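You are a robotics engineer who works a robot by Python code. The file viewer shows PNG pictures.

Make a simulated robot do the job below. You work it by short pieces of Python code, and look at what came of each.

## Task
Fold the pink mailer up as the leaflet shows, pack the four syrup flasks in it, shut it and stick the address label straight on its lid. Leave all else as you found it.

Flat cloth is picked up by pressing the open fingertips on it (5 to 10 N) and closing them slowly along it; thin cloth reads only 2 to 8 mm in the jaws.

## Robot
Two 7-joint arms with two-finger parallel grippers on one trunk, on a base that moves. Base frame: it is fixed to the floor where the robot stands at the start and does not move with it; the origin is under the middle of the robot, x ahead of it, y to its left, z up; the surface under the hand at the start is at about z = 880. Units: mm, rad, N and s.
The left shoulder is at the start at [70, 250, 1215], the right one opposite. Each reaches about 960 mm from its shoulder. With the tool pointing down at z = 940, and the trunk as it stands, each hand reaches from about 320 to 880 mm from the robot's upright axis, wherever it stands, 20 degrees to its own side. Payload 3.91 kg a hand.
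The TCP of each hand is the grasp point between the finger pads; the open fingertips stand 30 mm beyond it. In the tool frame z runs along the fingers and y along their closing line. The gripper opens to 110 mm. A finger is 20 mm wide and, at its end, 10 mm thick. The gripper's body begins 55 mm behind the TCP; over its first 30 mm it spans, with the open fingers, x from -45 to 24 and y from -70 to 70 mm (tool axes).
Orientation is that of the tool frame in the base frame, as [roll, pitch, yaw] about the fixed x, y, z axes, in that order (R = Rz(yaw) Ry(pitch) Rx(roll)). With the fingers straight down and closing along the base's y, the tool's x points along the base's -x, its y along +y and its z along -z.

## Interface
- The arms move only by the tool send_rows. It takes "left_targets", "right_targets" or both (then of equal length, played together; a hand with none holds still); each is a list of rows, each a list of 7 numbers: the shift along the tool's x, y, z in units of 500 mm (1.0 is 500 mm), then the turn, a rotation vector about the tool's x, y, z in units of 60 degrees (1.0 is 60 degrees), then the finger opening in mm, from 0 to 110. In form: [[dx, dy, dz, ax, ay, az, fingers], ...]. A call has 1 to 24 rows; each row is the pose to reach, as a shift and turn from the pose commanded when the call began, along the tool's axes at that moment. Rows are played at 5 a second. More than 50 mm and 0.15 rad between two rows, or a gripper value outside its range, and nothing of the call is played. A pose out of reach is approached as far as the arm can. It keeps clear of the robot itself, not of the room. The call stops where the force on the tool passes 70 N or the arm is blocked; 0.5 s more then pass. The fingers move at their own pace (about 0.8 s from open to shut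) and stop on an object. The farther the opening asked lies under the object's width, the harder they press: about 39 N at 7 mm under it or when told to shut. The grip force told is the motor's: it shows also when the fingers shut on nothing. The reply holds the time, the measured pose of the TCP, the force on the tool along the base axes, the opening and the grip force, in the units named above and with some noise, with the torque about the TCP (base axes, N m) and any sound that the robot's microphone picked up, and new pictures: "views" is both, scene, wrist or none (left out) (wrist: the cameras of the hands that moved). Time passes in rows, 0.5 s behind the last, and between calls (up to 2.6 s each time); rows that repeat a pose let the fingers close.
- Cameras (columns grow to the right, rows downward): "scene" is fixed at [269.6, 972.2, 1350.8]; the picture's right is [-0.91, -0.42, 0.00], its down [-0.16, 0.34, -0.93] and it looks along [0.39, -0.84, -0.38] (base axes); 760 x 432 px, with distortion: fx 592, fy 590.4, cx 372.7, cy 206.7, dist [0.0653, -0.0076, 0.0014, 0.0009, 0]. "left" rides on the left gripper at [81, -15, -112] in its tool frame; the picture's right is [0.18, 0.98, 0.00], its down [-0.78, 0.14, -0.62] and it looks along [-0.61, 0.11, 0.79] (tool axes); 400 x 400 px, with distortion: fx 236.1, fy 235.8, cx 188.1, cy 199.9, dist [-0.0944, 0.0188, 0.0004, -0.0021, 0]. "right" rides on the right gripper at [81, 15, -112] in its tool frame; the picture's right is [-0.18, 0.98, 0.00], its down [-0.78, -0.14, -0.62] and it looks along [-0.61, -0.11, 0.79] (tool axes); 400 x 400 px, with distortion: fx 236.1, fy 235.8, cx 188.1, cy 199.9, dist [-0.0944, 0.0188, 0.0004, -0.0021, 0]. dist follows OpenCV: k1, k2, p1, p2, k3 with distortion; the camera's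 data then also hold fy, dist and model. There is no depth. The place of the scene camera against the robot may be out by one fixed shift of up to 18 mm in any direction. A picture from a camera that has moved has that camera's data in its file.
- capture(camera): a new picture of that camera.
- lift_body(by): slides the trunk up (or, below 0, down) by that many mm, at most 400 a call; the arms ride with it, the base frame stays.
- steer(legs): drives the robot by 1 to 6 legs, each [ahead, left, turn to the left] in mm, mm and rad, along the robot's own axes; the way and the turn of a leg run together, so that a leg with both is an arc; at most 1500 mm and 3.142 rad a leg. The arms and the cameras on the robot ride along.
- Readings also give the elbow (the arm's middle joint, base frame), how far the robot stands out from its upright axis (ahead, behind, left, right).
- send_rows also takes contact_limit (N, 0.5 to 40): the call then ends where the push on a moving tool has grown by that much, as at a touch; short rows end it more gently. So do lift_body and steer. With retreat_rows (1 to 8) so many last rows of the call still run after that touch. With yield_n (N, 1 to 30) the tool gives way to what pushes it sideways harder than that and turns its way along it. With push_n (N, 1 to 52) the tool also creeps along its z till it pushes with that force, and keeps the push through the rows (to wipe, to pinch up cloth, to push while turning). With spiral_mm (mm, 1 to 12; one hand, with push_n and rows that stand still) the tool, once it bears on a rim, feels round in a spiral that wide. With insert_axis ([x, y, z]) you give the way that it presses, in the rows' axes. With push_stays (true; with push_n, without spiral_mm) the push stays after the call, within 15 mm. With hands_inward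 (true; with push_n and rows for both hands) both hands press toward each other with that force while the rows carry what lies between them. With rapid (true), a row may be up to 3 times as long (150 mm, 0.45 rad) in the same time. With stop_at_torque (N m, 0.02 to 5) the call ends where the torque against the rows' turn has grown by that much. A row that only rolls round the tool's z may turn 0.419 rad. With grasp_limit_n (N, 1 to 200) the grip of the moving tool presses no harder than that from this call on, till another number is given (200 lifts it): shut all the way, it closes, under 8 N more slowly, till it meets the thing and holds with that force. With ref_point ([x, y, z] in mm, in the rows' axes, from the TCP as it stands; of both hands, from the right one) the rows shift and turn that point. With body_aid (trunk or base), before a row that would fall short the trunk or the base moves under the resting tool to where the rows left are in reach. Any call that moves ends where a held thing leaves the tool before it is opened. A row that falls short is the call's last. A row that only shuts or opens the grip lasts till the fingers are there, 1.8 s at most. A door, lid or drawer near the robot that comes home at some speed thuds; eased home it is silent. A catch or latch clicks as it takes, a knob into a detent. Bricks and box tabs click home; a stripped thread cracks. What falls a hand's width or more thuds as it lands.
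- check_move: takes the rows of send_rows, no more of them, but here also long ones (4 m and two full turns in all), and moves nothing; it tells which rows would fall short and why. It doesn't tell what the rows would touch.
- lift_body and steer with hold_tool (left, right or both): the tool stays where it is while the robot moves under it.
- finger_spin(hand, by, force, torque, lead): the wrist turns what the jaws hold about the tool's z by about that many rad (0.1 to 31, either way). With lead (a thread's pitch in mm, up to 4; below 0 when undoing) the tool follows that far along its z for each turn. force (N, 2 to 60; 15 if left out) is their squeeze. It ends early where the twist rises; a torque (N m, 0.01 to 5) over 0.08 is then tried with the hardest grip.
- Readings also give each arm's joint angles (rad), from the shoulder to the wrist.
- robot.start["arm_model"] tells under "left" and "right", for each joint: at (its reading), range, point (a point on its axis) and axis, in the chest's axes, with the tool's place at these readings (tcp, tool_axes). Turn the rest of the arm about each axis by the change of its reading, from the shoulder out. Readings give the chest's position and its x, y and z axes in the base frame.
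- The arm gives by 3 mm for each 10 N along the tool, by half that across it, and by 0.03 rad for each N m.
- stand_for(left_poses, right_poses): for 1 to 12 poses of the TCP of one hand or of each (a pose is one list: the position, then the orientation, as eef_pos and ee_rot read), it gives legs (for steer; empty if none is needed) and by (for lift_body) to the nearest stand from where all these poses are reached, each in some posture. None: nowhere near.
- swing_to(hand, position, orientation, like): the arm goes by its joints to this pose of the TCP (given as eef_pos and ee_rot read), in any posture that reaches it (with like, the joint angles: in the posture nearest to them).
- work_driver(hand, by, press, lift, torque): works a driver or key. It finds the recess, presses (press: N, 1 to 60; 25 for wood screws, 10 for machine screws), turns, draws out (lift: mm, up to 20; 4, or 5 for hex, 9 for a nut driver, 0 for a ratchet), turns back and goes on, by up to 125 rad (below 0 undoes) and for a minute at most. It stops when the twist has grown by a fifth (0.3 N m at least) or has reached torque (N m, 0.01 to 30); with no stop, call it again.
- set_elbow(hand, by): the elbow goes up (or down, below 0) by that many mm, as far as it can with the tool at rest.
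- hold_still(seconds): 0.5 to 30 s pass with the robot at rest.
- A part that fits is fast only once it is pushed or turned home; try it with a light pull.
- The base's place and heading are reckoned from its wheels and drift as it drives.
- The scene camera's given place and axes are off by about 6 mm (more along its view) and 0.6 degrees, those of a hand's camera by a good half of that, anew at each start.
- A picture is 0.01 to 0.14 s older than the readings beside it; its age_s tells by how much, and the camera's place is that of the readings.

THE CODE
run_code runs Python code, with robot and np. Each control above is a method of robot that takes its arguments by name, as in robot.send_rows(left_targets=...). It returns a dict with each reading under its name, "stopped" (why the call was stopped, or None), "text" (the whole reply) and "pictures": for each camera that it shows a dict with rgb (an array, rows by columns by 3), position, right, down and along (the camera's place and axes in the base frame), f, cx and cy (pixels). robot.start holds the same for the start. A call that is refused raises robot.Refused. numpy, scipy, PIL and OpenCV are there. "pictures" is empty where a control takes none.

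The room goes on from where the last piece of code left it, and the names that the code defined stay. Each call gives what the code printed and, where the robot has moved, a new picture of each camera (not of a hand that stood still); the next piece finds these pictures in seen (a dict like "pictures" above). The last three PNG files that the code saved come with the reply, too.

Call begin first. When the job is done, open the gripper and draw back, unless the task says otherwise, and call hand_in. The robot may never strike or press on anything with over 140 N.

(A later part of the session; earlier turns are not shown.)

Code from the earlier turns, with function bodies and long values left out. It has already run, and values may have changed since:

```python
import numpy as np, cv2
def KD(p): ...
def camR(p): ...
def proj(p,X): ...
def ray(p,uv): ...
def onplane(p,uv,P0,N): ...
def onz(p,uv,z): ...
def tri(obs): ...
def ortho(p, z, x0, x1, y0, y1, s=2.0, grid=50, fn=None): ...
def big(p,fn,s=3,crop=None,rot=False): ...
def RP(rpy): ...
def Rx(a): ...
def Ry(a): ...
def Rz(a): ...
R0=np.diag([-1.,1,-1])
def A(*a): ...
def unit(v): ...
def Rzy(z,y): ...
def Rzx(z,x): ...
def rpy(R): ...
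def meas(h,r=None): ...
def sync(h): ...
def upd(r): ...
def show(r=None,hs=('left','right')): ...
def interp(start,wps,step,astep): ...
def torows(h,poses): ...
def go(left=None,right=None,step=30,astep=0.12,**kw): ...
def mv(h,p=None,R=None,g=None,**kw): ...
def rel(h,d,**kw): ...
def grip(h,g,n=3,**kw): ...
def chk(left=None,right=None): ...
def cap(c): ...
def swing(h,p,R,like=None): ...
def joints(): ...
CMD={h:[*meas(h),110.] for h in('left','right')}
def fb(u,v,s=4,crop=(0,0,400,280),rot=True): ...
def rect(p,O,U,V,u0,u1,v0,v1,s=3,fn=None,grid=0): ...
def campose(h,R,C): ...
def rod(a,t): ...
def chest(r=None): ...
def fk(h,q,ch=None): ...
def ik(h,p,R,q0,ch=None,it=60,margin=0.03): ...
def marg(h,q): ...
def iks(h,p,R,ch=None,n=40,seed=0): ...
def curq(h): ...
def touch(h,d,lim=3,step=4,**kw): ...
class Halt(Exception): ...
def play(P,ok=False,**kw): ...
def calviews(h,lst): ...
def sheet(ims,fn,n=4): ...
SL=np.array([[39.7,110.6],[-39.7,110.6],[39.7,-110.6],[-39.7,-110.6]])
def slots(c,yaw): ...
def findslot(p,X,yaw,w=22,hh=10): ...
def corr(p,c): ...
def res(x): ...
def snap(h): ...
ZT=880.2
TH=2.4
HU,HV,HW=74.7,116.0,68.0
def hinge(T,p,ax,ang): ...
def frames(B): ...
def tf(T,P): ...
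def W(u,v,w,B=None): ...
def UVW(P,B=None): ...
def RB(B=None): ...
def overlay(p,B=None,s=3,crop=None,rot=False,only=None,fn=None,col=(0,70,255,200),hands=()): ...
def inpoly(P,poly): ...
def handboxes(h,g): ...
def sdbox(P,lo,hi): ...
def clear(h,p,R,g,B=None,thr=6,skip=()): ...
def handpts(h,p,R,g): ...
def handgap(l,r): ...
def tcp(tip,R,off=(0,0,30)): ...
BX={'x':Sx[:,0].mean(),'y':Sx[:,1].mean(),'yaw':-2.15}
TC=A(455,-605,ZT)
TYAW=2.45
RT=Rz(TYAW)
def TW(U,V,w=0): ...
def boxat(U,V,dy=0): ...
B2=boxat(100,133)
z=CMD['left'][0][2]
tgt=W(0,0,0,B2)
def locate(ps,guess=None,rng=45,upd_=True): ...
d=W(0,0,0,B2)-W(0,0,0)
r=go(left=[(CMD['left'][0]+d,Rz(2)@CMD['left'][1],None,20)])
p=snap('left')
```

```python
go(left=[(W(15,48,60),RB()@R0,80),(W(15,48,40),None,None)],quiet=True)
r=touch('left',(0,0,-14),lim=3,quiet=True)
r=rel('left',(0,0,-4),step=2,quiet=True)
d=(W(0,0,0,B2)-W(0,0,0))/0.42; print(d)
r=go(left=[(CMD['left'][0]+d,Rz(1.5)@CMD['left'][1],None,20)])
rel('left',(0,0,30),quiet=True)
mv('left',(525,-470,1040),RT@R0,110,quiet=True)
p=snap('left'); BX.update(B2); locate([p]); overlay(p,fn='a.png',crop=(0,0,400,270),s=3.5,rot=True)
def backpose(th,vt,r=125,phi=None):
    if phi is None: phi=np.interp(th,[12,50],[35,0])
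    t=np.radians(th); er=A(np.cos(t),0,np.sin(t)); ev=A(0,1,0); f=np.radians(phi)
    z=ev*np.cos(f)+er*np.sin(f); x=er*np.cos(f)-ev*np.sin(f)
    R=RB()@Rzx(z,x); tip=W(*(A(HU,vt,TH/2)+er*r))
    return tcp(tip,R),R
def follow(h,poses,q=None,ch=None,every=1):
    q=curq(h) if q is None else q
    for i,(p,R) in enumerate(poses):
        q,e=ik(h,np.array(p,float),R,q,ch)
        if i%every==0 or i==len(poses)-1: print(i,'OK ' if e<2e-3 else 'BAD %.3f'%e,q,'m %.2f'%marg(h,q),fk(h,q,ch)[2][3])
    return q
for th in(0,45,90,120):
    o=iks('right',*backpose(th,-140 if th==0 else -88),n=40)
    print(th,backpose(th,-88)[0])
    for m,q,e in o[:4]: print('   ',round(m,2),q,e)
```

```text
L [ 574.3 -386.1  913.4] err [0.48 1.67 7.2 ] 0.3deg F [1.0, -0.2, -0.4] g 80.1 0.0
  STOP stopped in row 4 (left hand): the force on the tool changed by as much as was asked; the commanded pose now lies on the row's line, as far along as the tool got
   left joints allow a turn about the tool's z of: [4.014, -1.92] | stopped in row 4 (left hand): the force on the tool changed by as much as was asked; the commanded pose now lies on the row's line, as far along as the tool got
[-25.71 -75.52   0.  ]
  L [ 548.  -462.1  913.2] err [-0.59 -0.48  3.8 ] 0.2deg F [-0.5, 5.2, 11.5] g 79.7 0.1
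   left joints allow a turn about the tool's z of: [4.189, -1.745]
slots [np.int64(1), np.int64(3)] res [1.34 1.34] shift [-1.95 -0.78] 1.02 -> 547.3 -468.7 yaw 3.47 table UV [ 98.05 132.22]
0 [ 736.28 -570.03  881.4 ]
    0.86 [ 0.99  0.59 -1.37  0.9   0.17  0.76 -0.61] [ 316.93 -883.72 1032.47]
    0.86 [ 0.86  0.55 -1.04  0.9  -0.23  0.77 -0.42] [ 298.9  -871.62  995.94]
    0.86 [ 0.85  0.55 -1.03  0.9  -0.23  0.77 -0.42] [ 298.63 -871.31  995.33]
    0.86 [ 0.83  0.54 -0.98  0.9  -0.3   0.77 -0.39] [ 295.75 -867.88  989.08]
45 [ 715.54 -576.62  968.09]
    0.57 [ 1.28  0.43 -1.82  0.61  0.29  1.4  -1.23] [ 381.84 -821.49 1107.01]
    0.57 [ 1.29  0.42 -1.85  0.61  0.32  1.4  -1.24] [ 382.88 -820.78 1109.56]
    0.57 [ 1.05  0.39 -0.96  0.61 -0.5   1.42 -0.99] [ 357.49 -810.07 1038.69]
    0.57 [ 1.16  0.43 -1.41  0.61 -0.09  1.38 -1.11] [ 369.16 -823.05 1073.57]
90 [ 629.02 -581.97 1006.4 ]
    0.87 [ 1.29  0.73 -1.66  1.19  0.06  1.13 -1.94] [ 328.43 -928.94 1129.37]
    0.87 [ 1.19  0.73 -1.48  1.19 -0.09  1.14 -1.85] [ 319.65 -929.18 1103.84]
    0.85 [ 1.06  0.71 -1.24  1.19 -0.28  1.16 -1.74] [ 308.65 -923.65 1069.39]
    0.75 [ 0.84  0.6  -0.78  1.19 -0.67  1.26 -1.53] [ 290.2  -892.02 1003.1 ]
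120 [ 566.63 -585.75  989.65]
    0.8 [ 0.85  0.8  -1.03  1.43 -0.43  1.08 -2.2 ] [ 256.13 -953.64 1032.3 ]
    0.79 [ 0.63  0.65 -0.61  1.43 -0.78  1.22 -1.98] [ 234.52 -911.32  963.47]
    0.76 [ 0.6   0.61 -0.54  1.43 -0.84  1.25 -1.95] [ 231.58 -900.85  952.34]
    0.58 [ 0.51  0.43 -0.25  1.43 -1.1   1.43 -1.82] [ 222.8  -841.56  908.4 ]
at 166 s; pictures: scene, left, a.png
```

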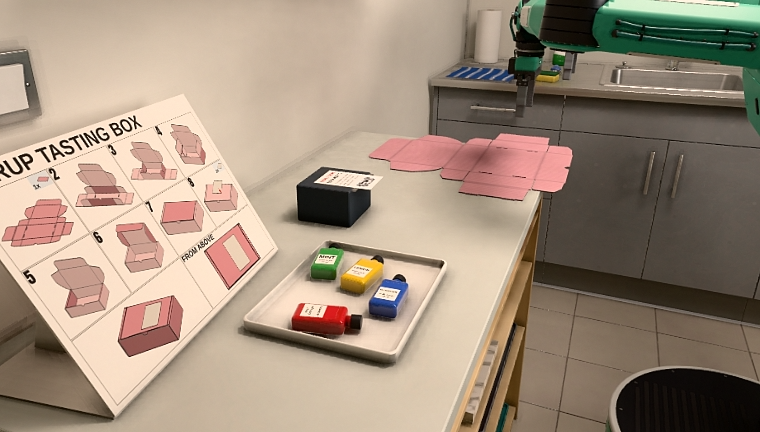

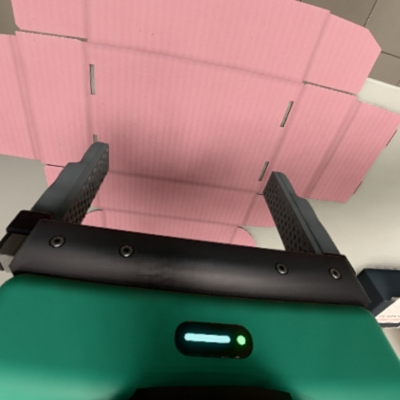

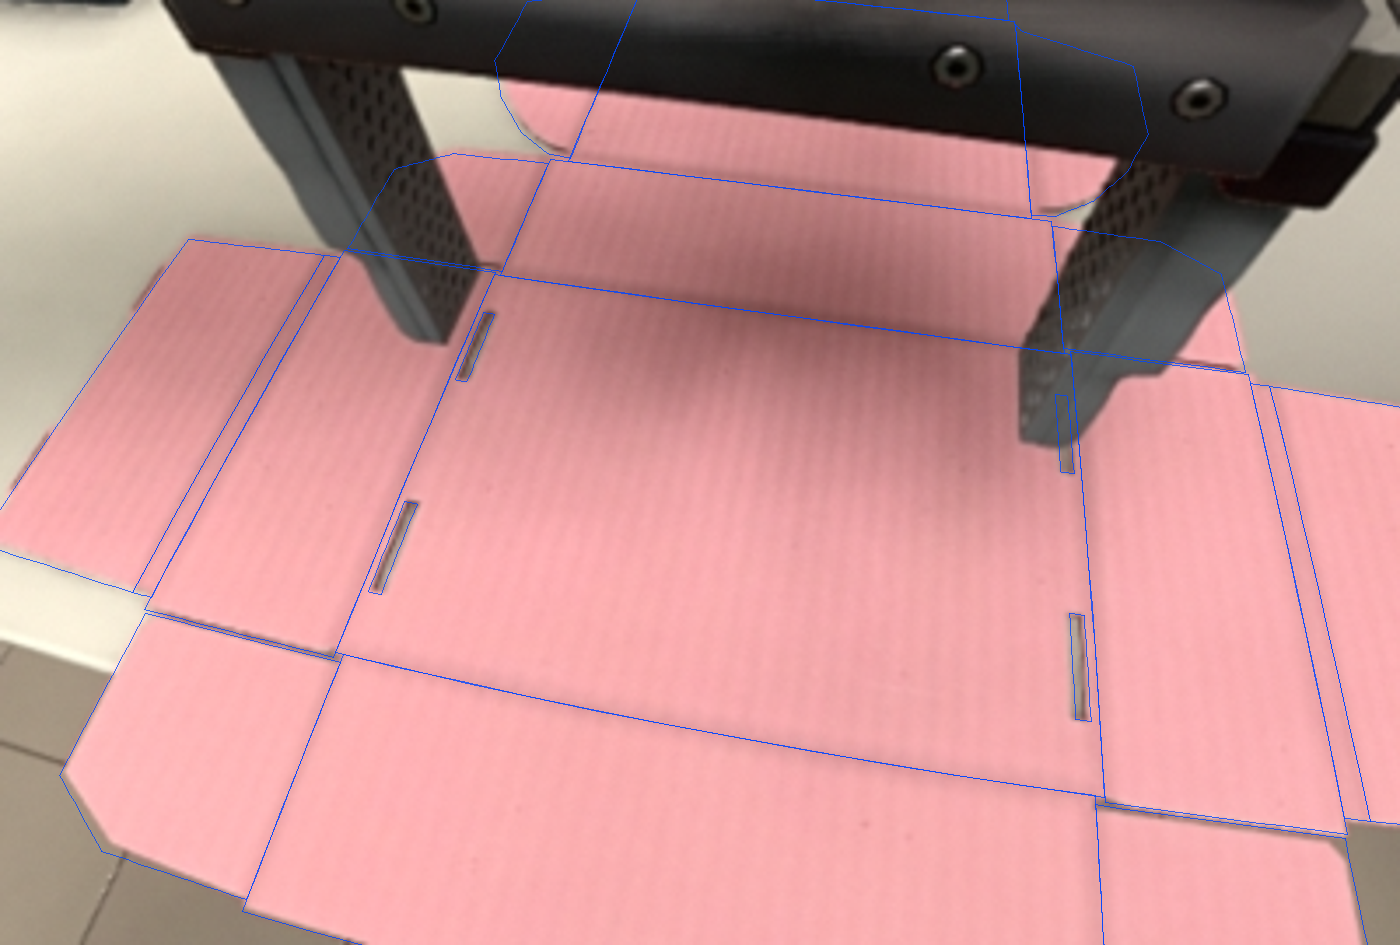

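```python
_p=np.set_printoptions(precision=2,suppress=True,linewidth=160,legacy='1.25')
Rh=RB()@Ry(-35)@R0
Ph=tcp(W(-20,25,TH),Rh,(10,0,30)); print(Ph)
for th in(0,90,110,120,130):
    B=dict(BX,back=th); print(th,clear('left',Ph,Rh,80,B,thr=15))
for th,vt in((0,-143),(8,-143),(10,-110),(12,-92),(30,-92),(50,-90),(90,-90),(120,-90),(130,-90)):
    p,R=backpose(th,vt,r=150 if th<15 else np.interp(th,[15,50],[150,125])); B=dict(BX,back=th)
    print(th,vt,clear('right',p,R,12,B,thr=8),handgap((Ph,Rh,80),(p,R,12)))
q,e=ik('right',A(520,-800,1100),RT@Rz(-60)@R0,[1.9,1.1,-1.8,1.9,-1.4,1.5,-1.3]);print(q,e)
for t in np.linspace(0,1,6):
    P,R,pts,_=fk('right',curq('right')*(1-t)+q*t); print('   ',P,pts[3],pts[5])
qB=q
```

```text
[ 516.83 -445.51  912.91]
0 ['base/tip+ 0']
90 ['base/tip+ 0']
110 ['base/tip+ 0']
120 ['base/tip+ 0']
130 ['base/tip+ 0', 'lid/mot 5', 'tuck/wrist 6']
0 -143 ['wingR/tip+ 5'] (216, 'mot')
8 -143 ['wingR/tip- 5'] (215, 'mot')
10 -110 ['lid/tip- 5', 'beR/mot -7', 'wingR/tip- 5', 'inR/wrist 4', 'TABLE/fin+ 2'] (190, 'mot')
12 -92 ['lid/tip+ 5', 'beR/mot -10', 'wingR/fin+ 5', 'inR/wrist -6', 'TABLE/fin+ 4', 'TABLE/mot 3'] (178, 'mot')
30 -92 ['lid/tip+ 5', 'beR/mot 3', 'wingR/fin+ 5'] (191, 'mot')
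50 -90 ['lid/tip+ 5', 'wingR/fin+ 5'] (177, 'tip-')
90 -90 ['lid/tip- 5', 'wingR/tip- 5'] (117, 'tip-')
120 -90 ['lid/tip- 5', 'wingR/fin- 5'] (70, 'tip-')
130 -90 ['lid/tip- 5', 'wingR/fin+ 5'] (61, 'tip-')
[ 1.91  1.09 -1.82  1.78 -1.41  1.59 -1.43] 5.270504869050279e-05
    [ 468.3  -781.95 1079.58] [  203.12 -1041.67  1266.48] [ 468.28 -782.9  1269.58]
    [ 622.14 -767.03 1149.75] [  208.01 -1038.74  1269.09] [ 479.1  -786.2  1273.33]
    [ 656.74 -700.52 1260.9 ] [  212.83 -1035.73  1271.75] [ 489.7  -789.57 1277.26]
    [ 591.12 -627.06 1264.58] [  217.58 -1032.64  1274.45] [ 500.06 -792.97 1281.35]
    [ 531.35 -654.11 1161.5 ] [  222.26 -1029.47  1277.2 ] [ 510.18 -796.41 1285.61]
    [ 520.   -799.99 1100.01] [  226.87 -1026.21  1279.99] [ 520.06 -799.89 1290.01]
at 166 s; pictures: none, as the robot has not moved
```

```python
def bp(th,vt=None):
    return backpose(th,np.interp(th,[6,20,40],[-143,-118,-92]) if vt is None else vt,r=np.interp(th,[20,60],[160,125]),phi=np.interp(th,[15,55],[27,0]))
for th in(0,6,10,15,20,30,40,50,60,90,120):
    p,R=bp(th); print(th,clear('right',p,R,12,dict(BX,back=th),thr=8))
q=follow('right',[bp(0,-200)]+[bp(th) for th in range(0,125,10)],q=A(0.99,0.59,-1.37,0.9,0.17,0.76,-0.61),every=2)
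swing('right',A(520,-800,1100),RT@Rz(-60)@R0,like=qB)
p0,R0b=bp(0,-200)
go(right=[(p0+A(0,-40,120),R0b,20)])
joints()
go(left=[(Ph+A(0,0,40),Rh,80),(Ph+A(0,0,8),Rh,80)])
p=snap('right'); overlay(p,fn='a.png',crop=(0,0,400,270),s=3.5)
```

```text
0 ['wingR/tip+ 5']
6 ['wingR/tip- 5']
10 ['wingR/fin- 5']
15 ['wingR/tip- 5']
20 ['wingR/tip+ 5']
30 ['lid/tip+ 5', 'wingR/fin+ 5']
40 ['lid/tip- 5', 'wingR/fin- 5']
50 ['lid/tip- 5', 'wingR/tip- 5']
60 ['lid/tip- 5', 'wingR/fin- 5']
90 ['lid/tip+ 5', 'wingR/tip+ 5']
120 ['lid/tip- 5', 'wingR/tip- 5']
0 BAD 0.055 [ 1.11  0.29 -1.47  0.07  0.09  1.38 -0.45] m 0.04 [ 373.49 -767.96 1045.89]
2 BAD 0.026 [ 1.12  0.2  -1.43  0.06  0.13  1.36 -0.63] m 0.03 [ 379.87 -735.55 1047.12]
4 BAD 0.031 [ 1.17  0.18 -1.45  0.06  0.1   1.54 -0.91] m 0.03 [ 388.68 -726.26 1064.36]
6 BAD 0.077 [ 1.23  0.18 -1.53  0.06  0.    1.72 -1.2 ] m 0.03 [ 397.5  -724.35 1086.8 ]
8 BAD 0.192 [ 1.25  0.18 -1.54  0.06 -0.04  1.81 -1.54] m 0.03 [ 399.45 -726.63 1093.19]
10 BAD 0.313 [ 1.24  0.19 -1.52  0.06 -0.05  1.88 -1.9 ] m 0.03 [ 398.03 -728.98 1089.73]
12 BAD 0.419 [ 1.2   0.2  -1.5   0.06 -0.08  1.93 -2.28] m 0.03 [ 393.27 -731.21 1077.18]
13 BAD 0.461 [ 1.18  0.2  -1.49  0.06 -0.09  1.95 -2.48] m 0.03 [ 389.4  -732.21 1067.68]
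  R [ 518.9 -799.9 1100.2] err [-1.1  0.1  0.2] 0.2deg F [0.3, 0.1, 1.2] g 109.8 0.1
  R [ 781.9 -720.4 1002.3] err [0.19 1.24 0.9 ] 0.3deg F [-0.8, 0.1, 0.5] g 19.9 0.0
   right joints allow a turn about the tool's z of: [3.491, -2.793]
left [1.66, 0.169, -1.663, 1.491, 1.662, -1.499, 1.321] elbow [392.0, -119.2, 1257.3]
right [1.196, 0.613, -1.37, 0.618, -0.038, 1.141, -0.29] elbow [344.9, -886.2, 1104.9]
chest [-55.1, -439.4, 1223.4] [-63.8, -437.4, 0.042]
  L [ 516.2 -448.2  920.8] err [-0.63 -2.69 -0.11] 0.4deg F [1.0, 0.2, 0.6] g 80.1 0.1
   left joints allow a turn about the tool's z of: [5.236, -2.269]
at 180 s; pictures: scene, right, left, a.png
```

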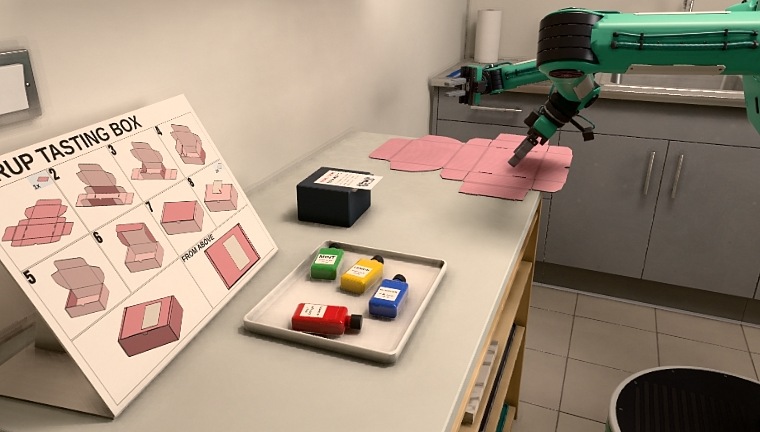

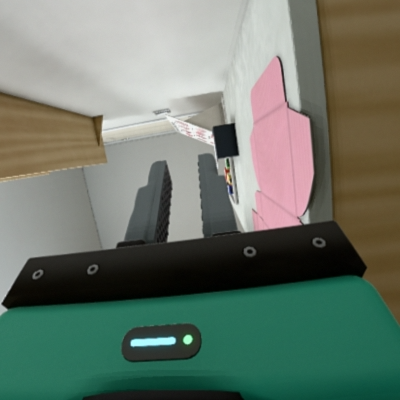

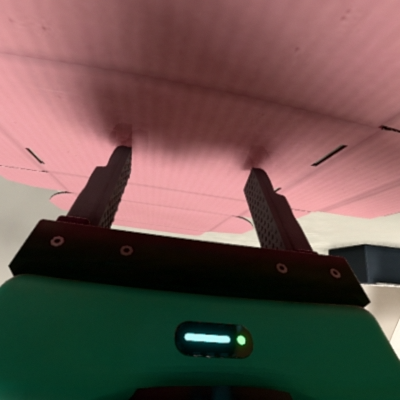

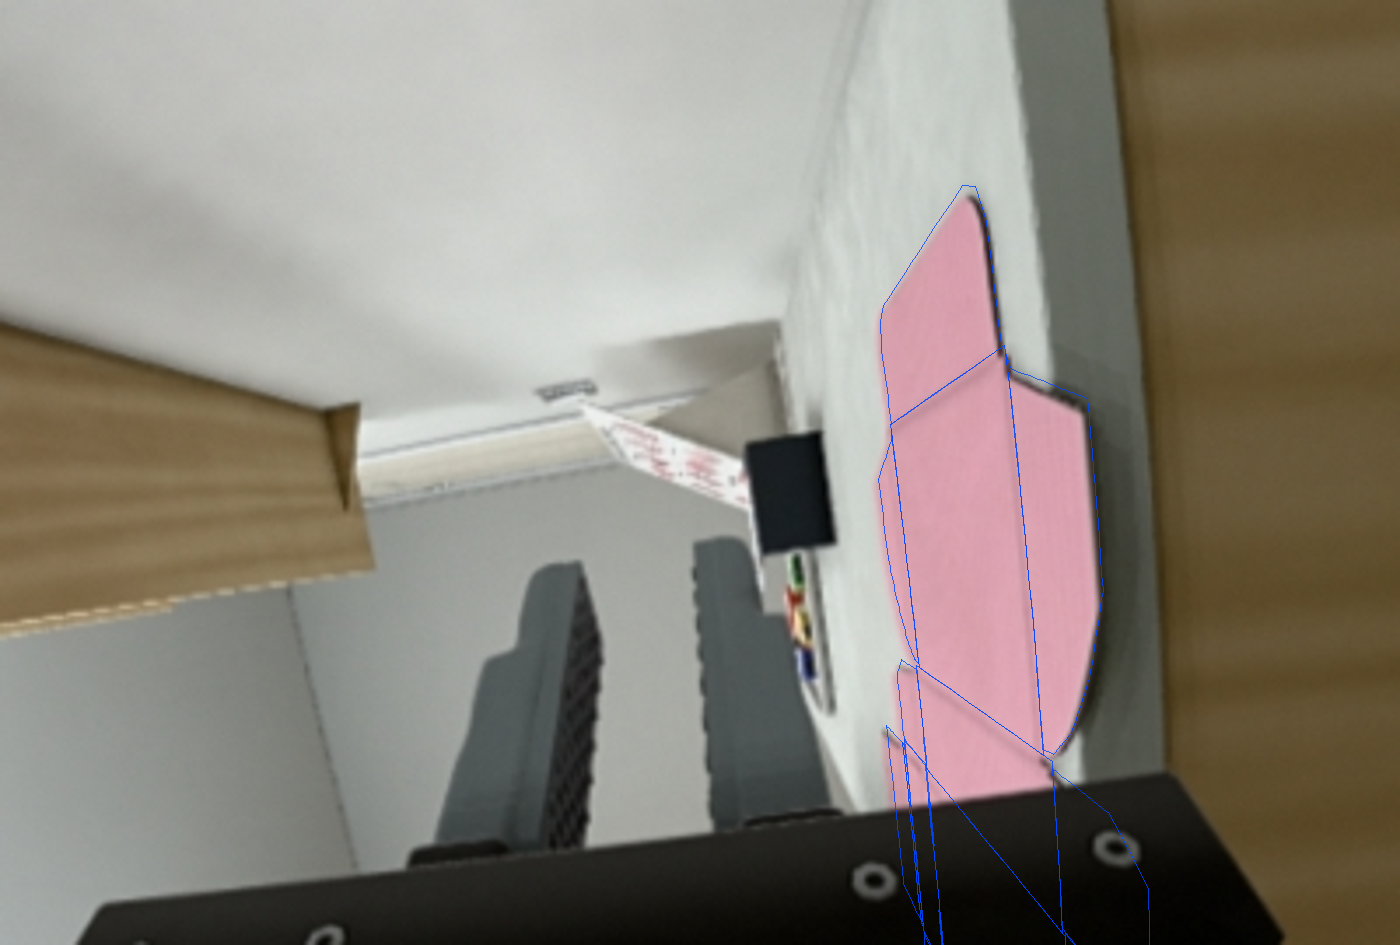

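```python
c,Rc=chest()
for dz in(0,-60,-110,-150):
    sh=fk('right',curq('right'),(c+A(0,0,dz),Rc))[2][1]
    print(dz,[int(np.linalg.norm(p-R[:,2]*190-sh)) for p,R in [bp(0,-200)]+[bp(th) for th in range(0,125,10)]])
ch=(c+A(0,0,-110),Rc)
follow('right',[bp(0,-200)]+[bp(th) for th in range(0,125,10)],ch=ch,every=3)
follow('left',[(Ph,Rh)],ch=ch)
```

```text
0 [782, 769, 762, 761, 760, 754, 744, 725, 703, 682, 661, 642, 624, 610]
-60 [758, 744, 738, 738, 739, 734, 726, 708, 687, 665, 644, 624, 606, 590]
-110 [741, 727, 721, 723, 724, 721, 715, 697, 676, 655, 634, 613, 594, 577]
-150 [730, 715, 710, 712, 715, 713, 708, 691, 671, 650, 628, 607, 588, 570]
0 OK  [ 1.2   0.58 -1.42  0.66  0.01  1.07 -0.33] m 0.62 [ 351.68 -876.89  987.85]
3 OK  [ 1.18  0.54 -1.3   0.81  0.01  1.   -0.64] m 0.78 [ 356.06 -864.33  981.16]
6 OK  [ 1.27  0.56 -1.31  0.87 -0.18  1.27 -0.98] m 0.73 [ 363.73 -870.33 1013.2 ]
9 OK  [ 1.22  0.73 -1.23  1.21 -0.28  1.15 -1.4 ] m 0.85 [ 325.2  -927.45 1009.83]
12 OK  [ 1.07  0.85 -1.1   1.49 -0.36  1.05 -1.86] m 0.96 [ 279.51 -966.88  987.17]
13 OK  [ 1.01  0.88 -1.06  1.55 -0.38  1.02 -2.03] m 0.96 [ 264.43 -975.68  977.35]
0 OK  [ 1.73  0.24 -1.85  1.88  1.02 -1.38  1.78] m 0.63 [ 387.54  -95.72 1168.53]
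at 180 s; pictures: none, as the robot has not moved
```

```python
def body(by):
    r=upd(robot.lift_body(by=by,hold_tool='both')); show(r); sync('left'); sync('right'); joints()
rel('left',(0,0,25),quiet=True)
body(-110)
def hold(h,tip,R,g,N=20,off=(0,0,30),above=25):
    P=tcp(tip,R,off)
    go(**{h:[(P+A(0,0,above),R,g)]},quiet=True); sync(h)
    go(**{h:[(P+A(0,0,7),R,g)]},quiet=True); sync(h)
    r=go(**{h:[(P+A(0,0,-6),R,g)]},step=3,contact_limit=3,quiet=True)
    ax=(CMD[h][1].T@A(0,0,-1)).tolist()
    r=go(**{h:[(None,None,None)]*5},push_n=N,push_stays=True,insert_axis=ax)
    return r
r=hold('left',W(-20,25,TH),Rh,80,N=22,off=(10,0,30)); print(r['text'])
go(right=[(*bp(0,-200),20)]); sync('right')
go(right=[(*bp(0,-178),20)])
show()
p=snap('right'); overlay(p,fn='a.png',crop=(0,0,400,270),s=3.5); show()
```

```text
L [ 516.8 -448.9  947.2] err [-0.03 -3.39  1.29] 0.4deg F [0.1, 0.2, 0.6] g 80.1 0.0
  R [ 780.2 -720.9 1003.5] err [-1.51  0.74  2.1 ] 0.1deg F [-0.4, -0.8, 0.1] g 19.9 0.1
left [1.778, 0.241, -1.808, 1.888, 1.087, -1.412, 1.759] elbow [381.4, -94.8, 1190.6]
right [1.361, 0.731, -1.44, 0.833, -0.038, 1.025, -0.136] elbow [334.3, -924.3, 1052.0]
chest [-54.6, -440.2, 1113.3] [-63.8, -437.4, 0.042]
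  L [ 517.8 -446.2  913.2] err [ 0.97 -0.69  6.29] 0.1deg F [-0.3, -0.2, 0.7] g 80.1 0.1
  STOP stopped in row 4 (left hand): the force on the tool changed by as much as was asked; the commanded pose now lies on the row's line, as far along as the tool got
   left joints allow a turn about the tool's z of: [5.061, -2.443] | stopped in row 4 (left hand): the force on the tool changed by as much as was asked; the commanded pose now lies on the row's line, as far along as the tool got
  L [ 516.8 -446.   912.2] err [-1.   0.2 -1. ] 1.0deg F [1.4, 2.6, 22.7] g 80.2 0.6
   left joints allow a turn about the tool's z of: [5.061, -2.443]
time_s: 186.8
left_eef_pos: [516.8, -446.0, 912.2]
left_ee_rot: [-3.138, 0.627, -3.084]
left_ft_force: [1.4, 2.6, 22.7]
left_mean force: [1.04, 2.32, 17.37]
left_still pressing with: 22
left_moment: [0.29, -0.25, -0.03]
left_grip_width: 80.2
left_finger_force: 0.6
left_joint angles: [1.716, 0.239, -1.843, 1.887, 0.993, -1.391, 1.785]
left_elbow: [385.4, -95.8, 1165.0]
right_eef_pos: [780.6, -720.9, 1002.3]
right_ee_rot: [-1.569, 0.002, -0.411]
right_ft_force: [0.0, 0.2, 0.1]
right_mean force: [0.04, 0.04, 0.11]
right_moment: [0.03, 0.02, -0.04]
right_grip_width: 19.9
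right_finger_force: 0.0
right_joint angles: [1.358, 0.726, -1.44, 0.824, -0.037, 1.03, -0.136]
right_elbow: [336.2, -923.5, 1051.3]
left joints allow a turn about the tool's z of: [5.061, -2.443]
trunk travel left (down, up): [-549.0, 391.0]
robot x, y, heading: [-63.8, -437.4, 0.042]
stands out: [871.0, 290.0, 392.0, 574.0]
chest position: [-56.3, -439.4, 1113.7]
chest axes: [[0.9992, 0.0399, -0.0027], [-0.0398, 0.9992, 0.0009], [0.0028, -0.0008, 1.0]]
  R [ 782.8 -682.7  880.8] err [ 1.09 -1.06 -0.6 ] 0.2deg F [0.5, 0.6, 0.5] g 19.9 0.0
   right joints allow a turn about the tool's z of: [3.491, -2.793]
  R [ 779.6 -659.8  882.5] err [-0.78 -0.12  1.1 ] 0.2deg F [-0.7, -1.1, 1.1] g 19.9 0.0
   right joints allow a turn about the tool's z of: [3.491, -2.793]
  L [ 516.8 -446.   912.2] err [0. 0. 0.] 0.0deg F [1.0, 4.0, 21.9] g 80.2 0.0
  R [ 779.6 -659.8  882.5] err [-0.78 -0.12  1.1 ] 0.2deg F [-0.7, -1.1, 1.1] g 19.9 0.0
   right joints allow a turn about the tool's z of: [3.491, -2.793]
  L [ 516.8 -446.   912.2] err [0. 0. 0.] 0.0deg F [1.4, 3.5, 21.0] g 80.2 0.5
  R [ 779.6 -660.   882.3] err [-0.78 -0.32  0.9 ] 0.2deg F [-0.5, 0.8, -0.2] g 19.9 0.0
at 190 s; pictures: scene, right, left, a.png
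```

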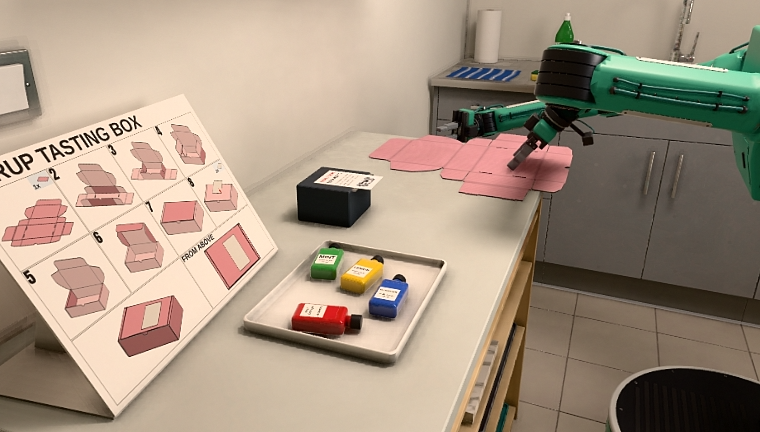

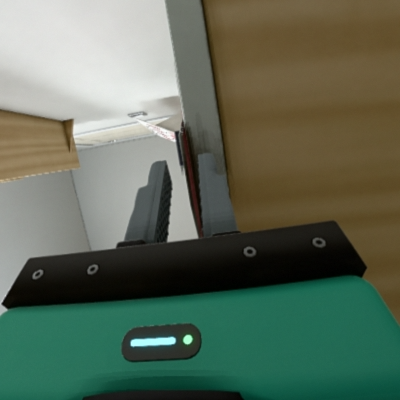

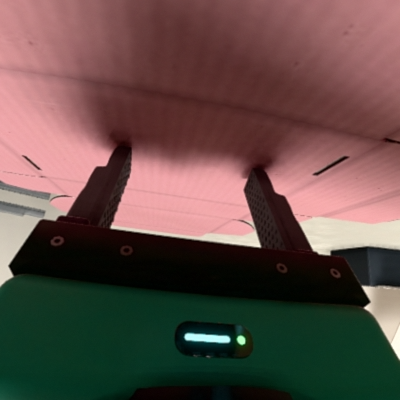

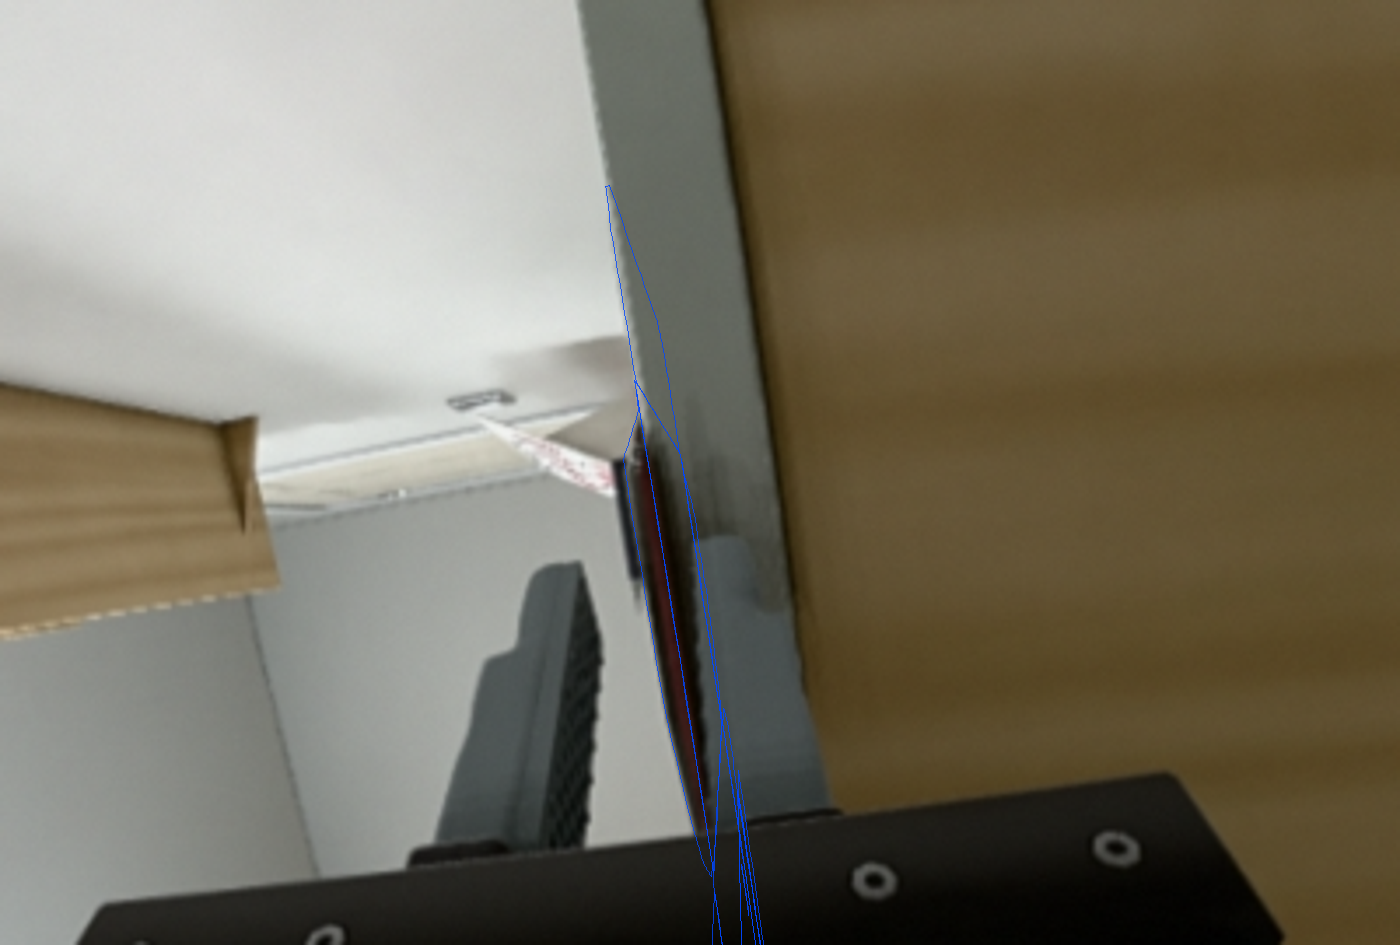

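```python
r=go(right=[(*bp(0,-146),20)],step=6,contact_limit=4)
r=go(right=[(*bp(th,np.interp(th,[6,20,40],[-146,-118,-92])),12) for th in np.arange(1.5,21,1.5)]+[(None,None,None)]*3)
print(r['right_mean force'],r['right_moment']); show()
p=snap('right'); BX['back']=18; overlay(p,fn='a.png',crop=(0,0,400,270),s=3.5)
def scn(fn=None,B=None,ov=True):
    p=cap('scene'); 
    if 'CS' in globals(): p=corr(p,CS)
    return overlay(p,B,s=5,crop=(340,20,620,230),fn=fn,only=None if ov else [])
scn('b.png',ov=False)
```

```text
R [ 777.3 -627.8  882.9] err [-1.14 -0.06  1.5 ] 0.3deg F [0.4, 0.2, 0.6] g 19.9 0.1
   right joints allow a turn about the tool's z of: [3.665, -2.967]
  R [ 768.9 -601.6  929.6] err [-0.92  0.29 -1.14] 0.2deg F [0.4, -0.4, -2.1] g 11.9 1.0
   right joints allow a turn about the tool's z of: [3.84, -2.618]
[0.1, -0.37, -1.54] [-0.04, -0.01, -0.03]
  L [ 516.8 -446.   912.2] err [0. 0. 0.] 0.0deg F [1.0, 3.0, 21.1] g 80.2 1.0
  R [ 768.9 -601.6  929.6] err [-0.92  0.29 -1.14] 0.2deg F [0.4, -0.4, -2.1] g 11.9 1.0
   right joints allow a turn about the tool's z of: [3.84, -2.618]
at 195 s; pictures: scene, right, a.png, b.png
```

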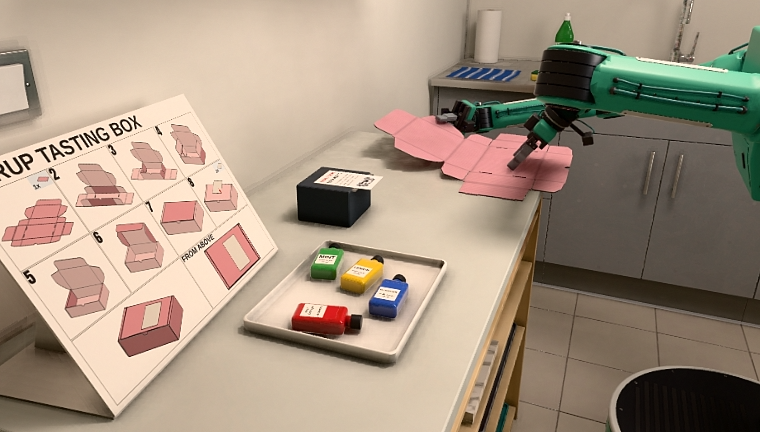

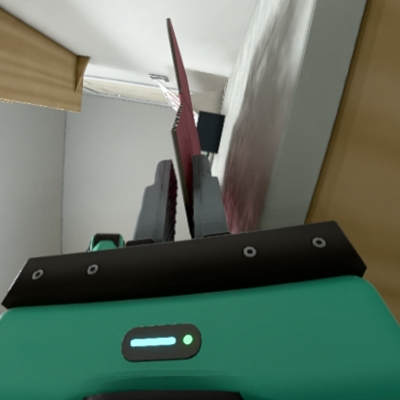

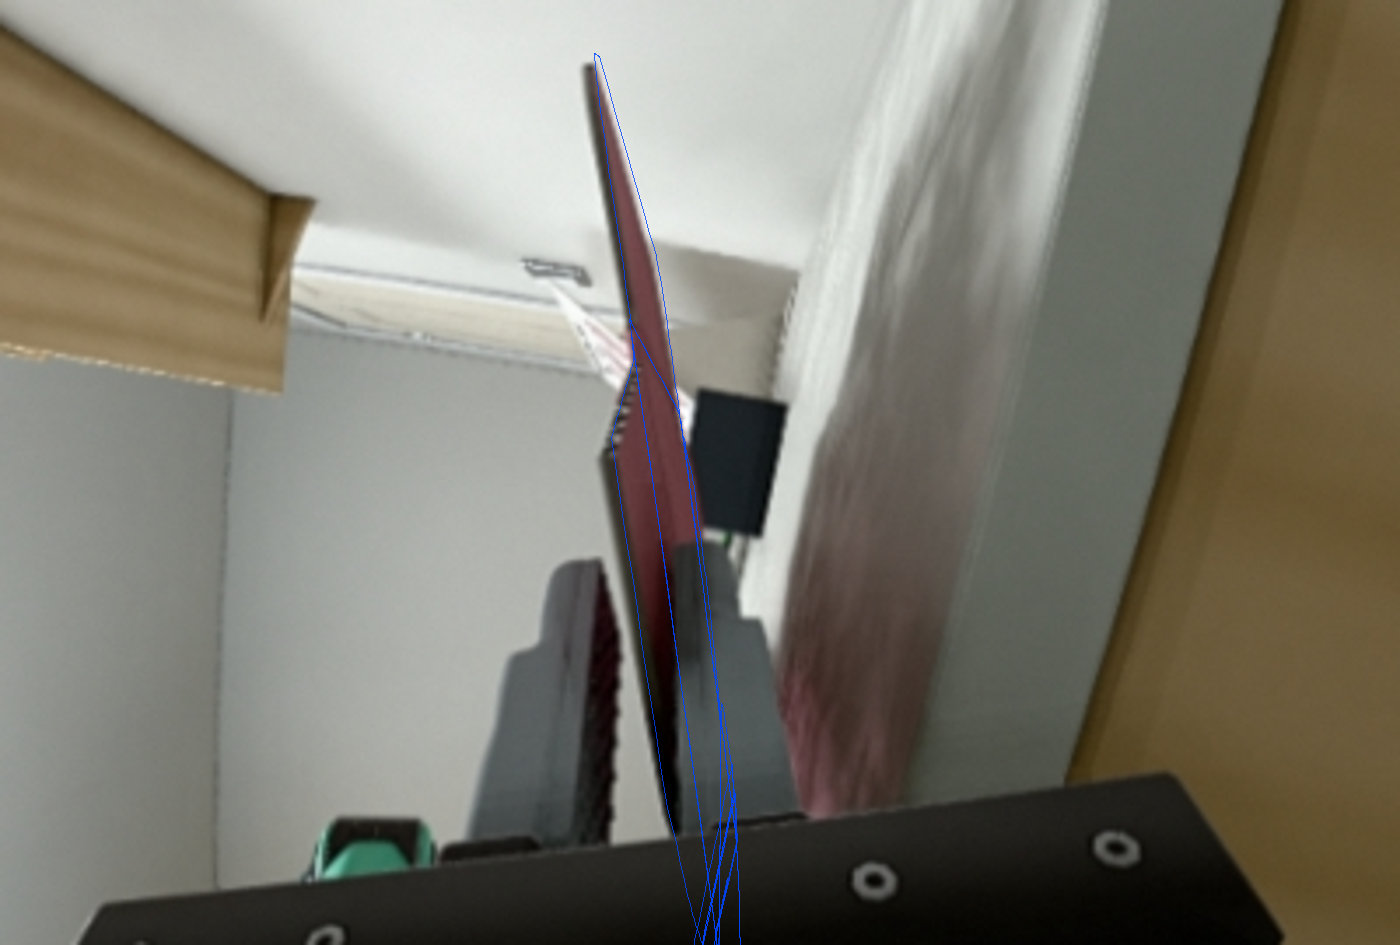

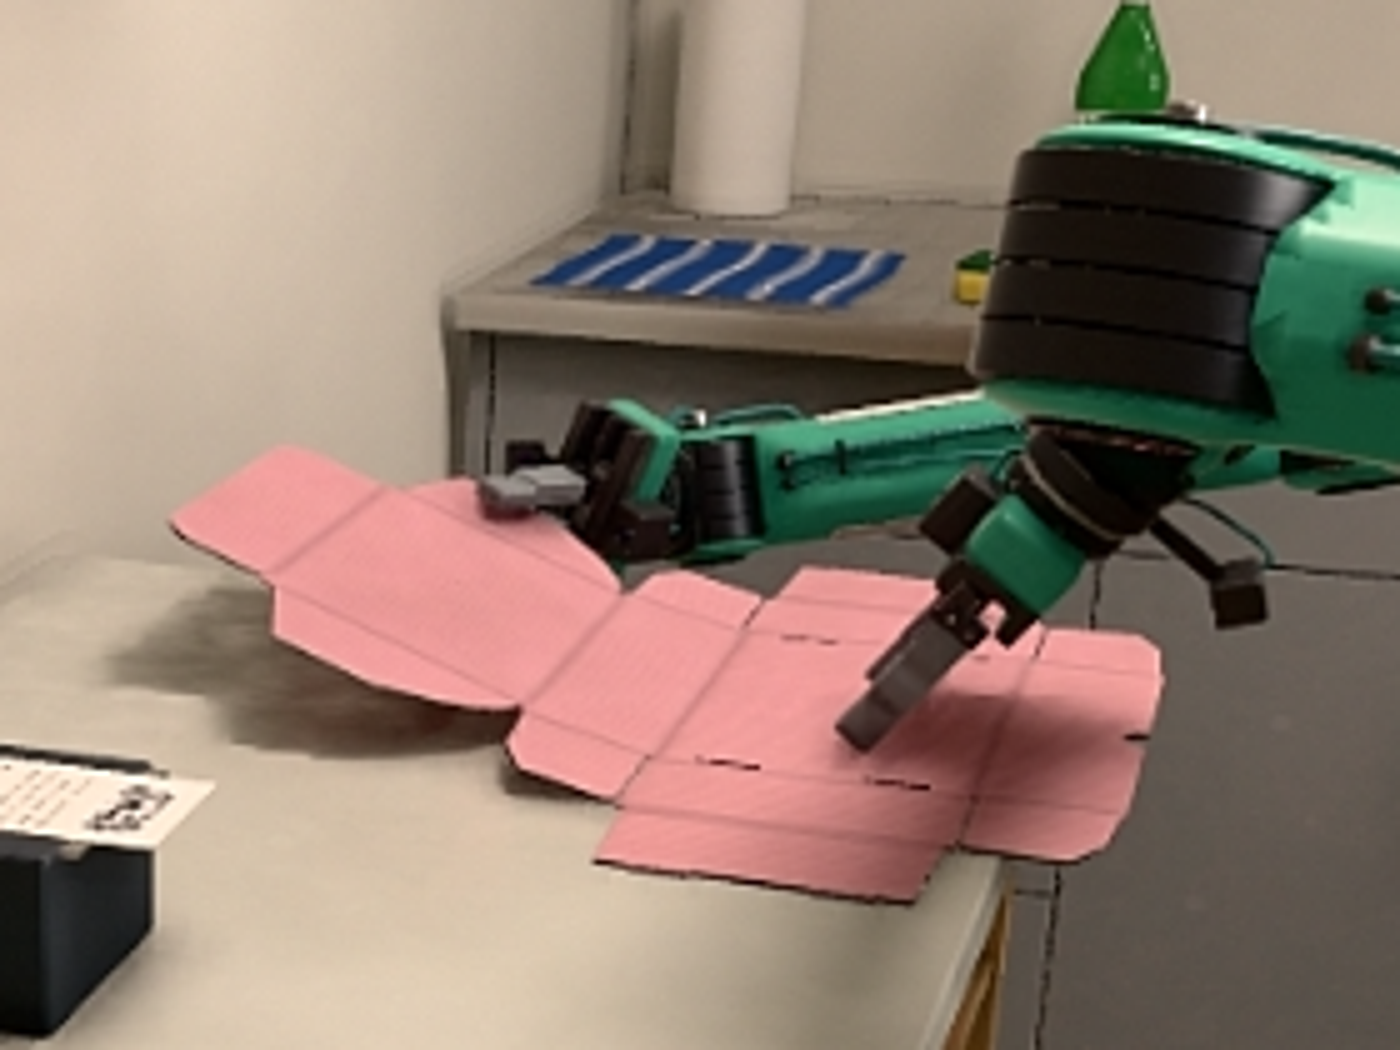

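```python
def fmean(h,t=1.5):
    r=upd(robot.hold_still(seconds=t)); k=h+'_mean force'
    return np.array(r[k] if k in r else r[h+'_ft_force'])
for a,b in((21,50),(50,80),(80,100)):
    r=go(right=[(*bp(th),12) for th in np.arange(a+1,b+.1,2.5)]+[(*bp(b),12)],quiet=True)
    print(b,fmean('right')@RB())
show()
scn('a.png',ov=False)
r=go(right=[(None,None,110)]*5)
print(fmean('right'))
p=snap('right'); BX['back']=80; overlay(p,fn='b.png',crop=(0,0,400,270),s=3.5)
scn('c.png',ov=False)
```

```text
50 [ 2.02  0.46 -1.24]
80 [ 2.28 -0.11  1.21]
100 [1.7  0.54 1.58]
  L [ 515.2 -446.   912.4] err [-1.6  0.   0.2] 0.3deg F [-0.1, 2.4, 21.4] g 80.2 0.2
  R [ 606.7 -586.1 1005.1] err [-0.89  1.18  0.6 ] 0.2deg F [1.1, 0.3, 0.8] g 12.0 0.9
  R [ 607.  -586.  1004.9] err [-0.59  1.28  0.4 ] 0.3deg F [0.5, 0.6, -0.8] g 109.9 0.0
   right joints allow a turn about the tool's z of: [5.411, -1.571]
[ 0.38  0.16 -0.49]
at 212 s; pictures: scene, right, a.png, b.png, c.png
```

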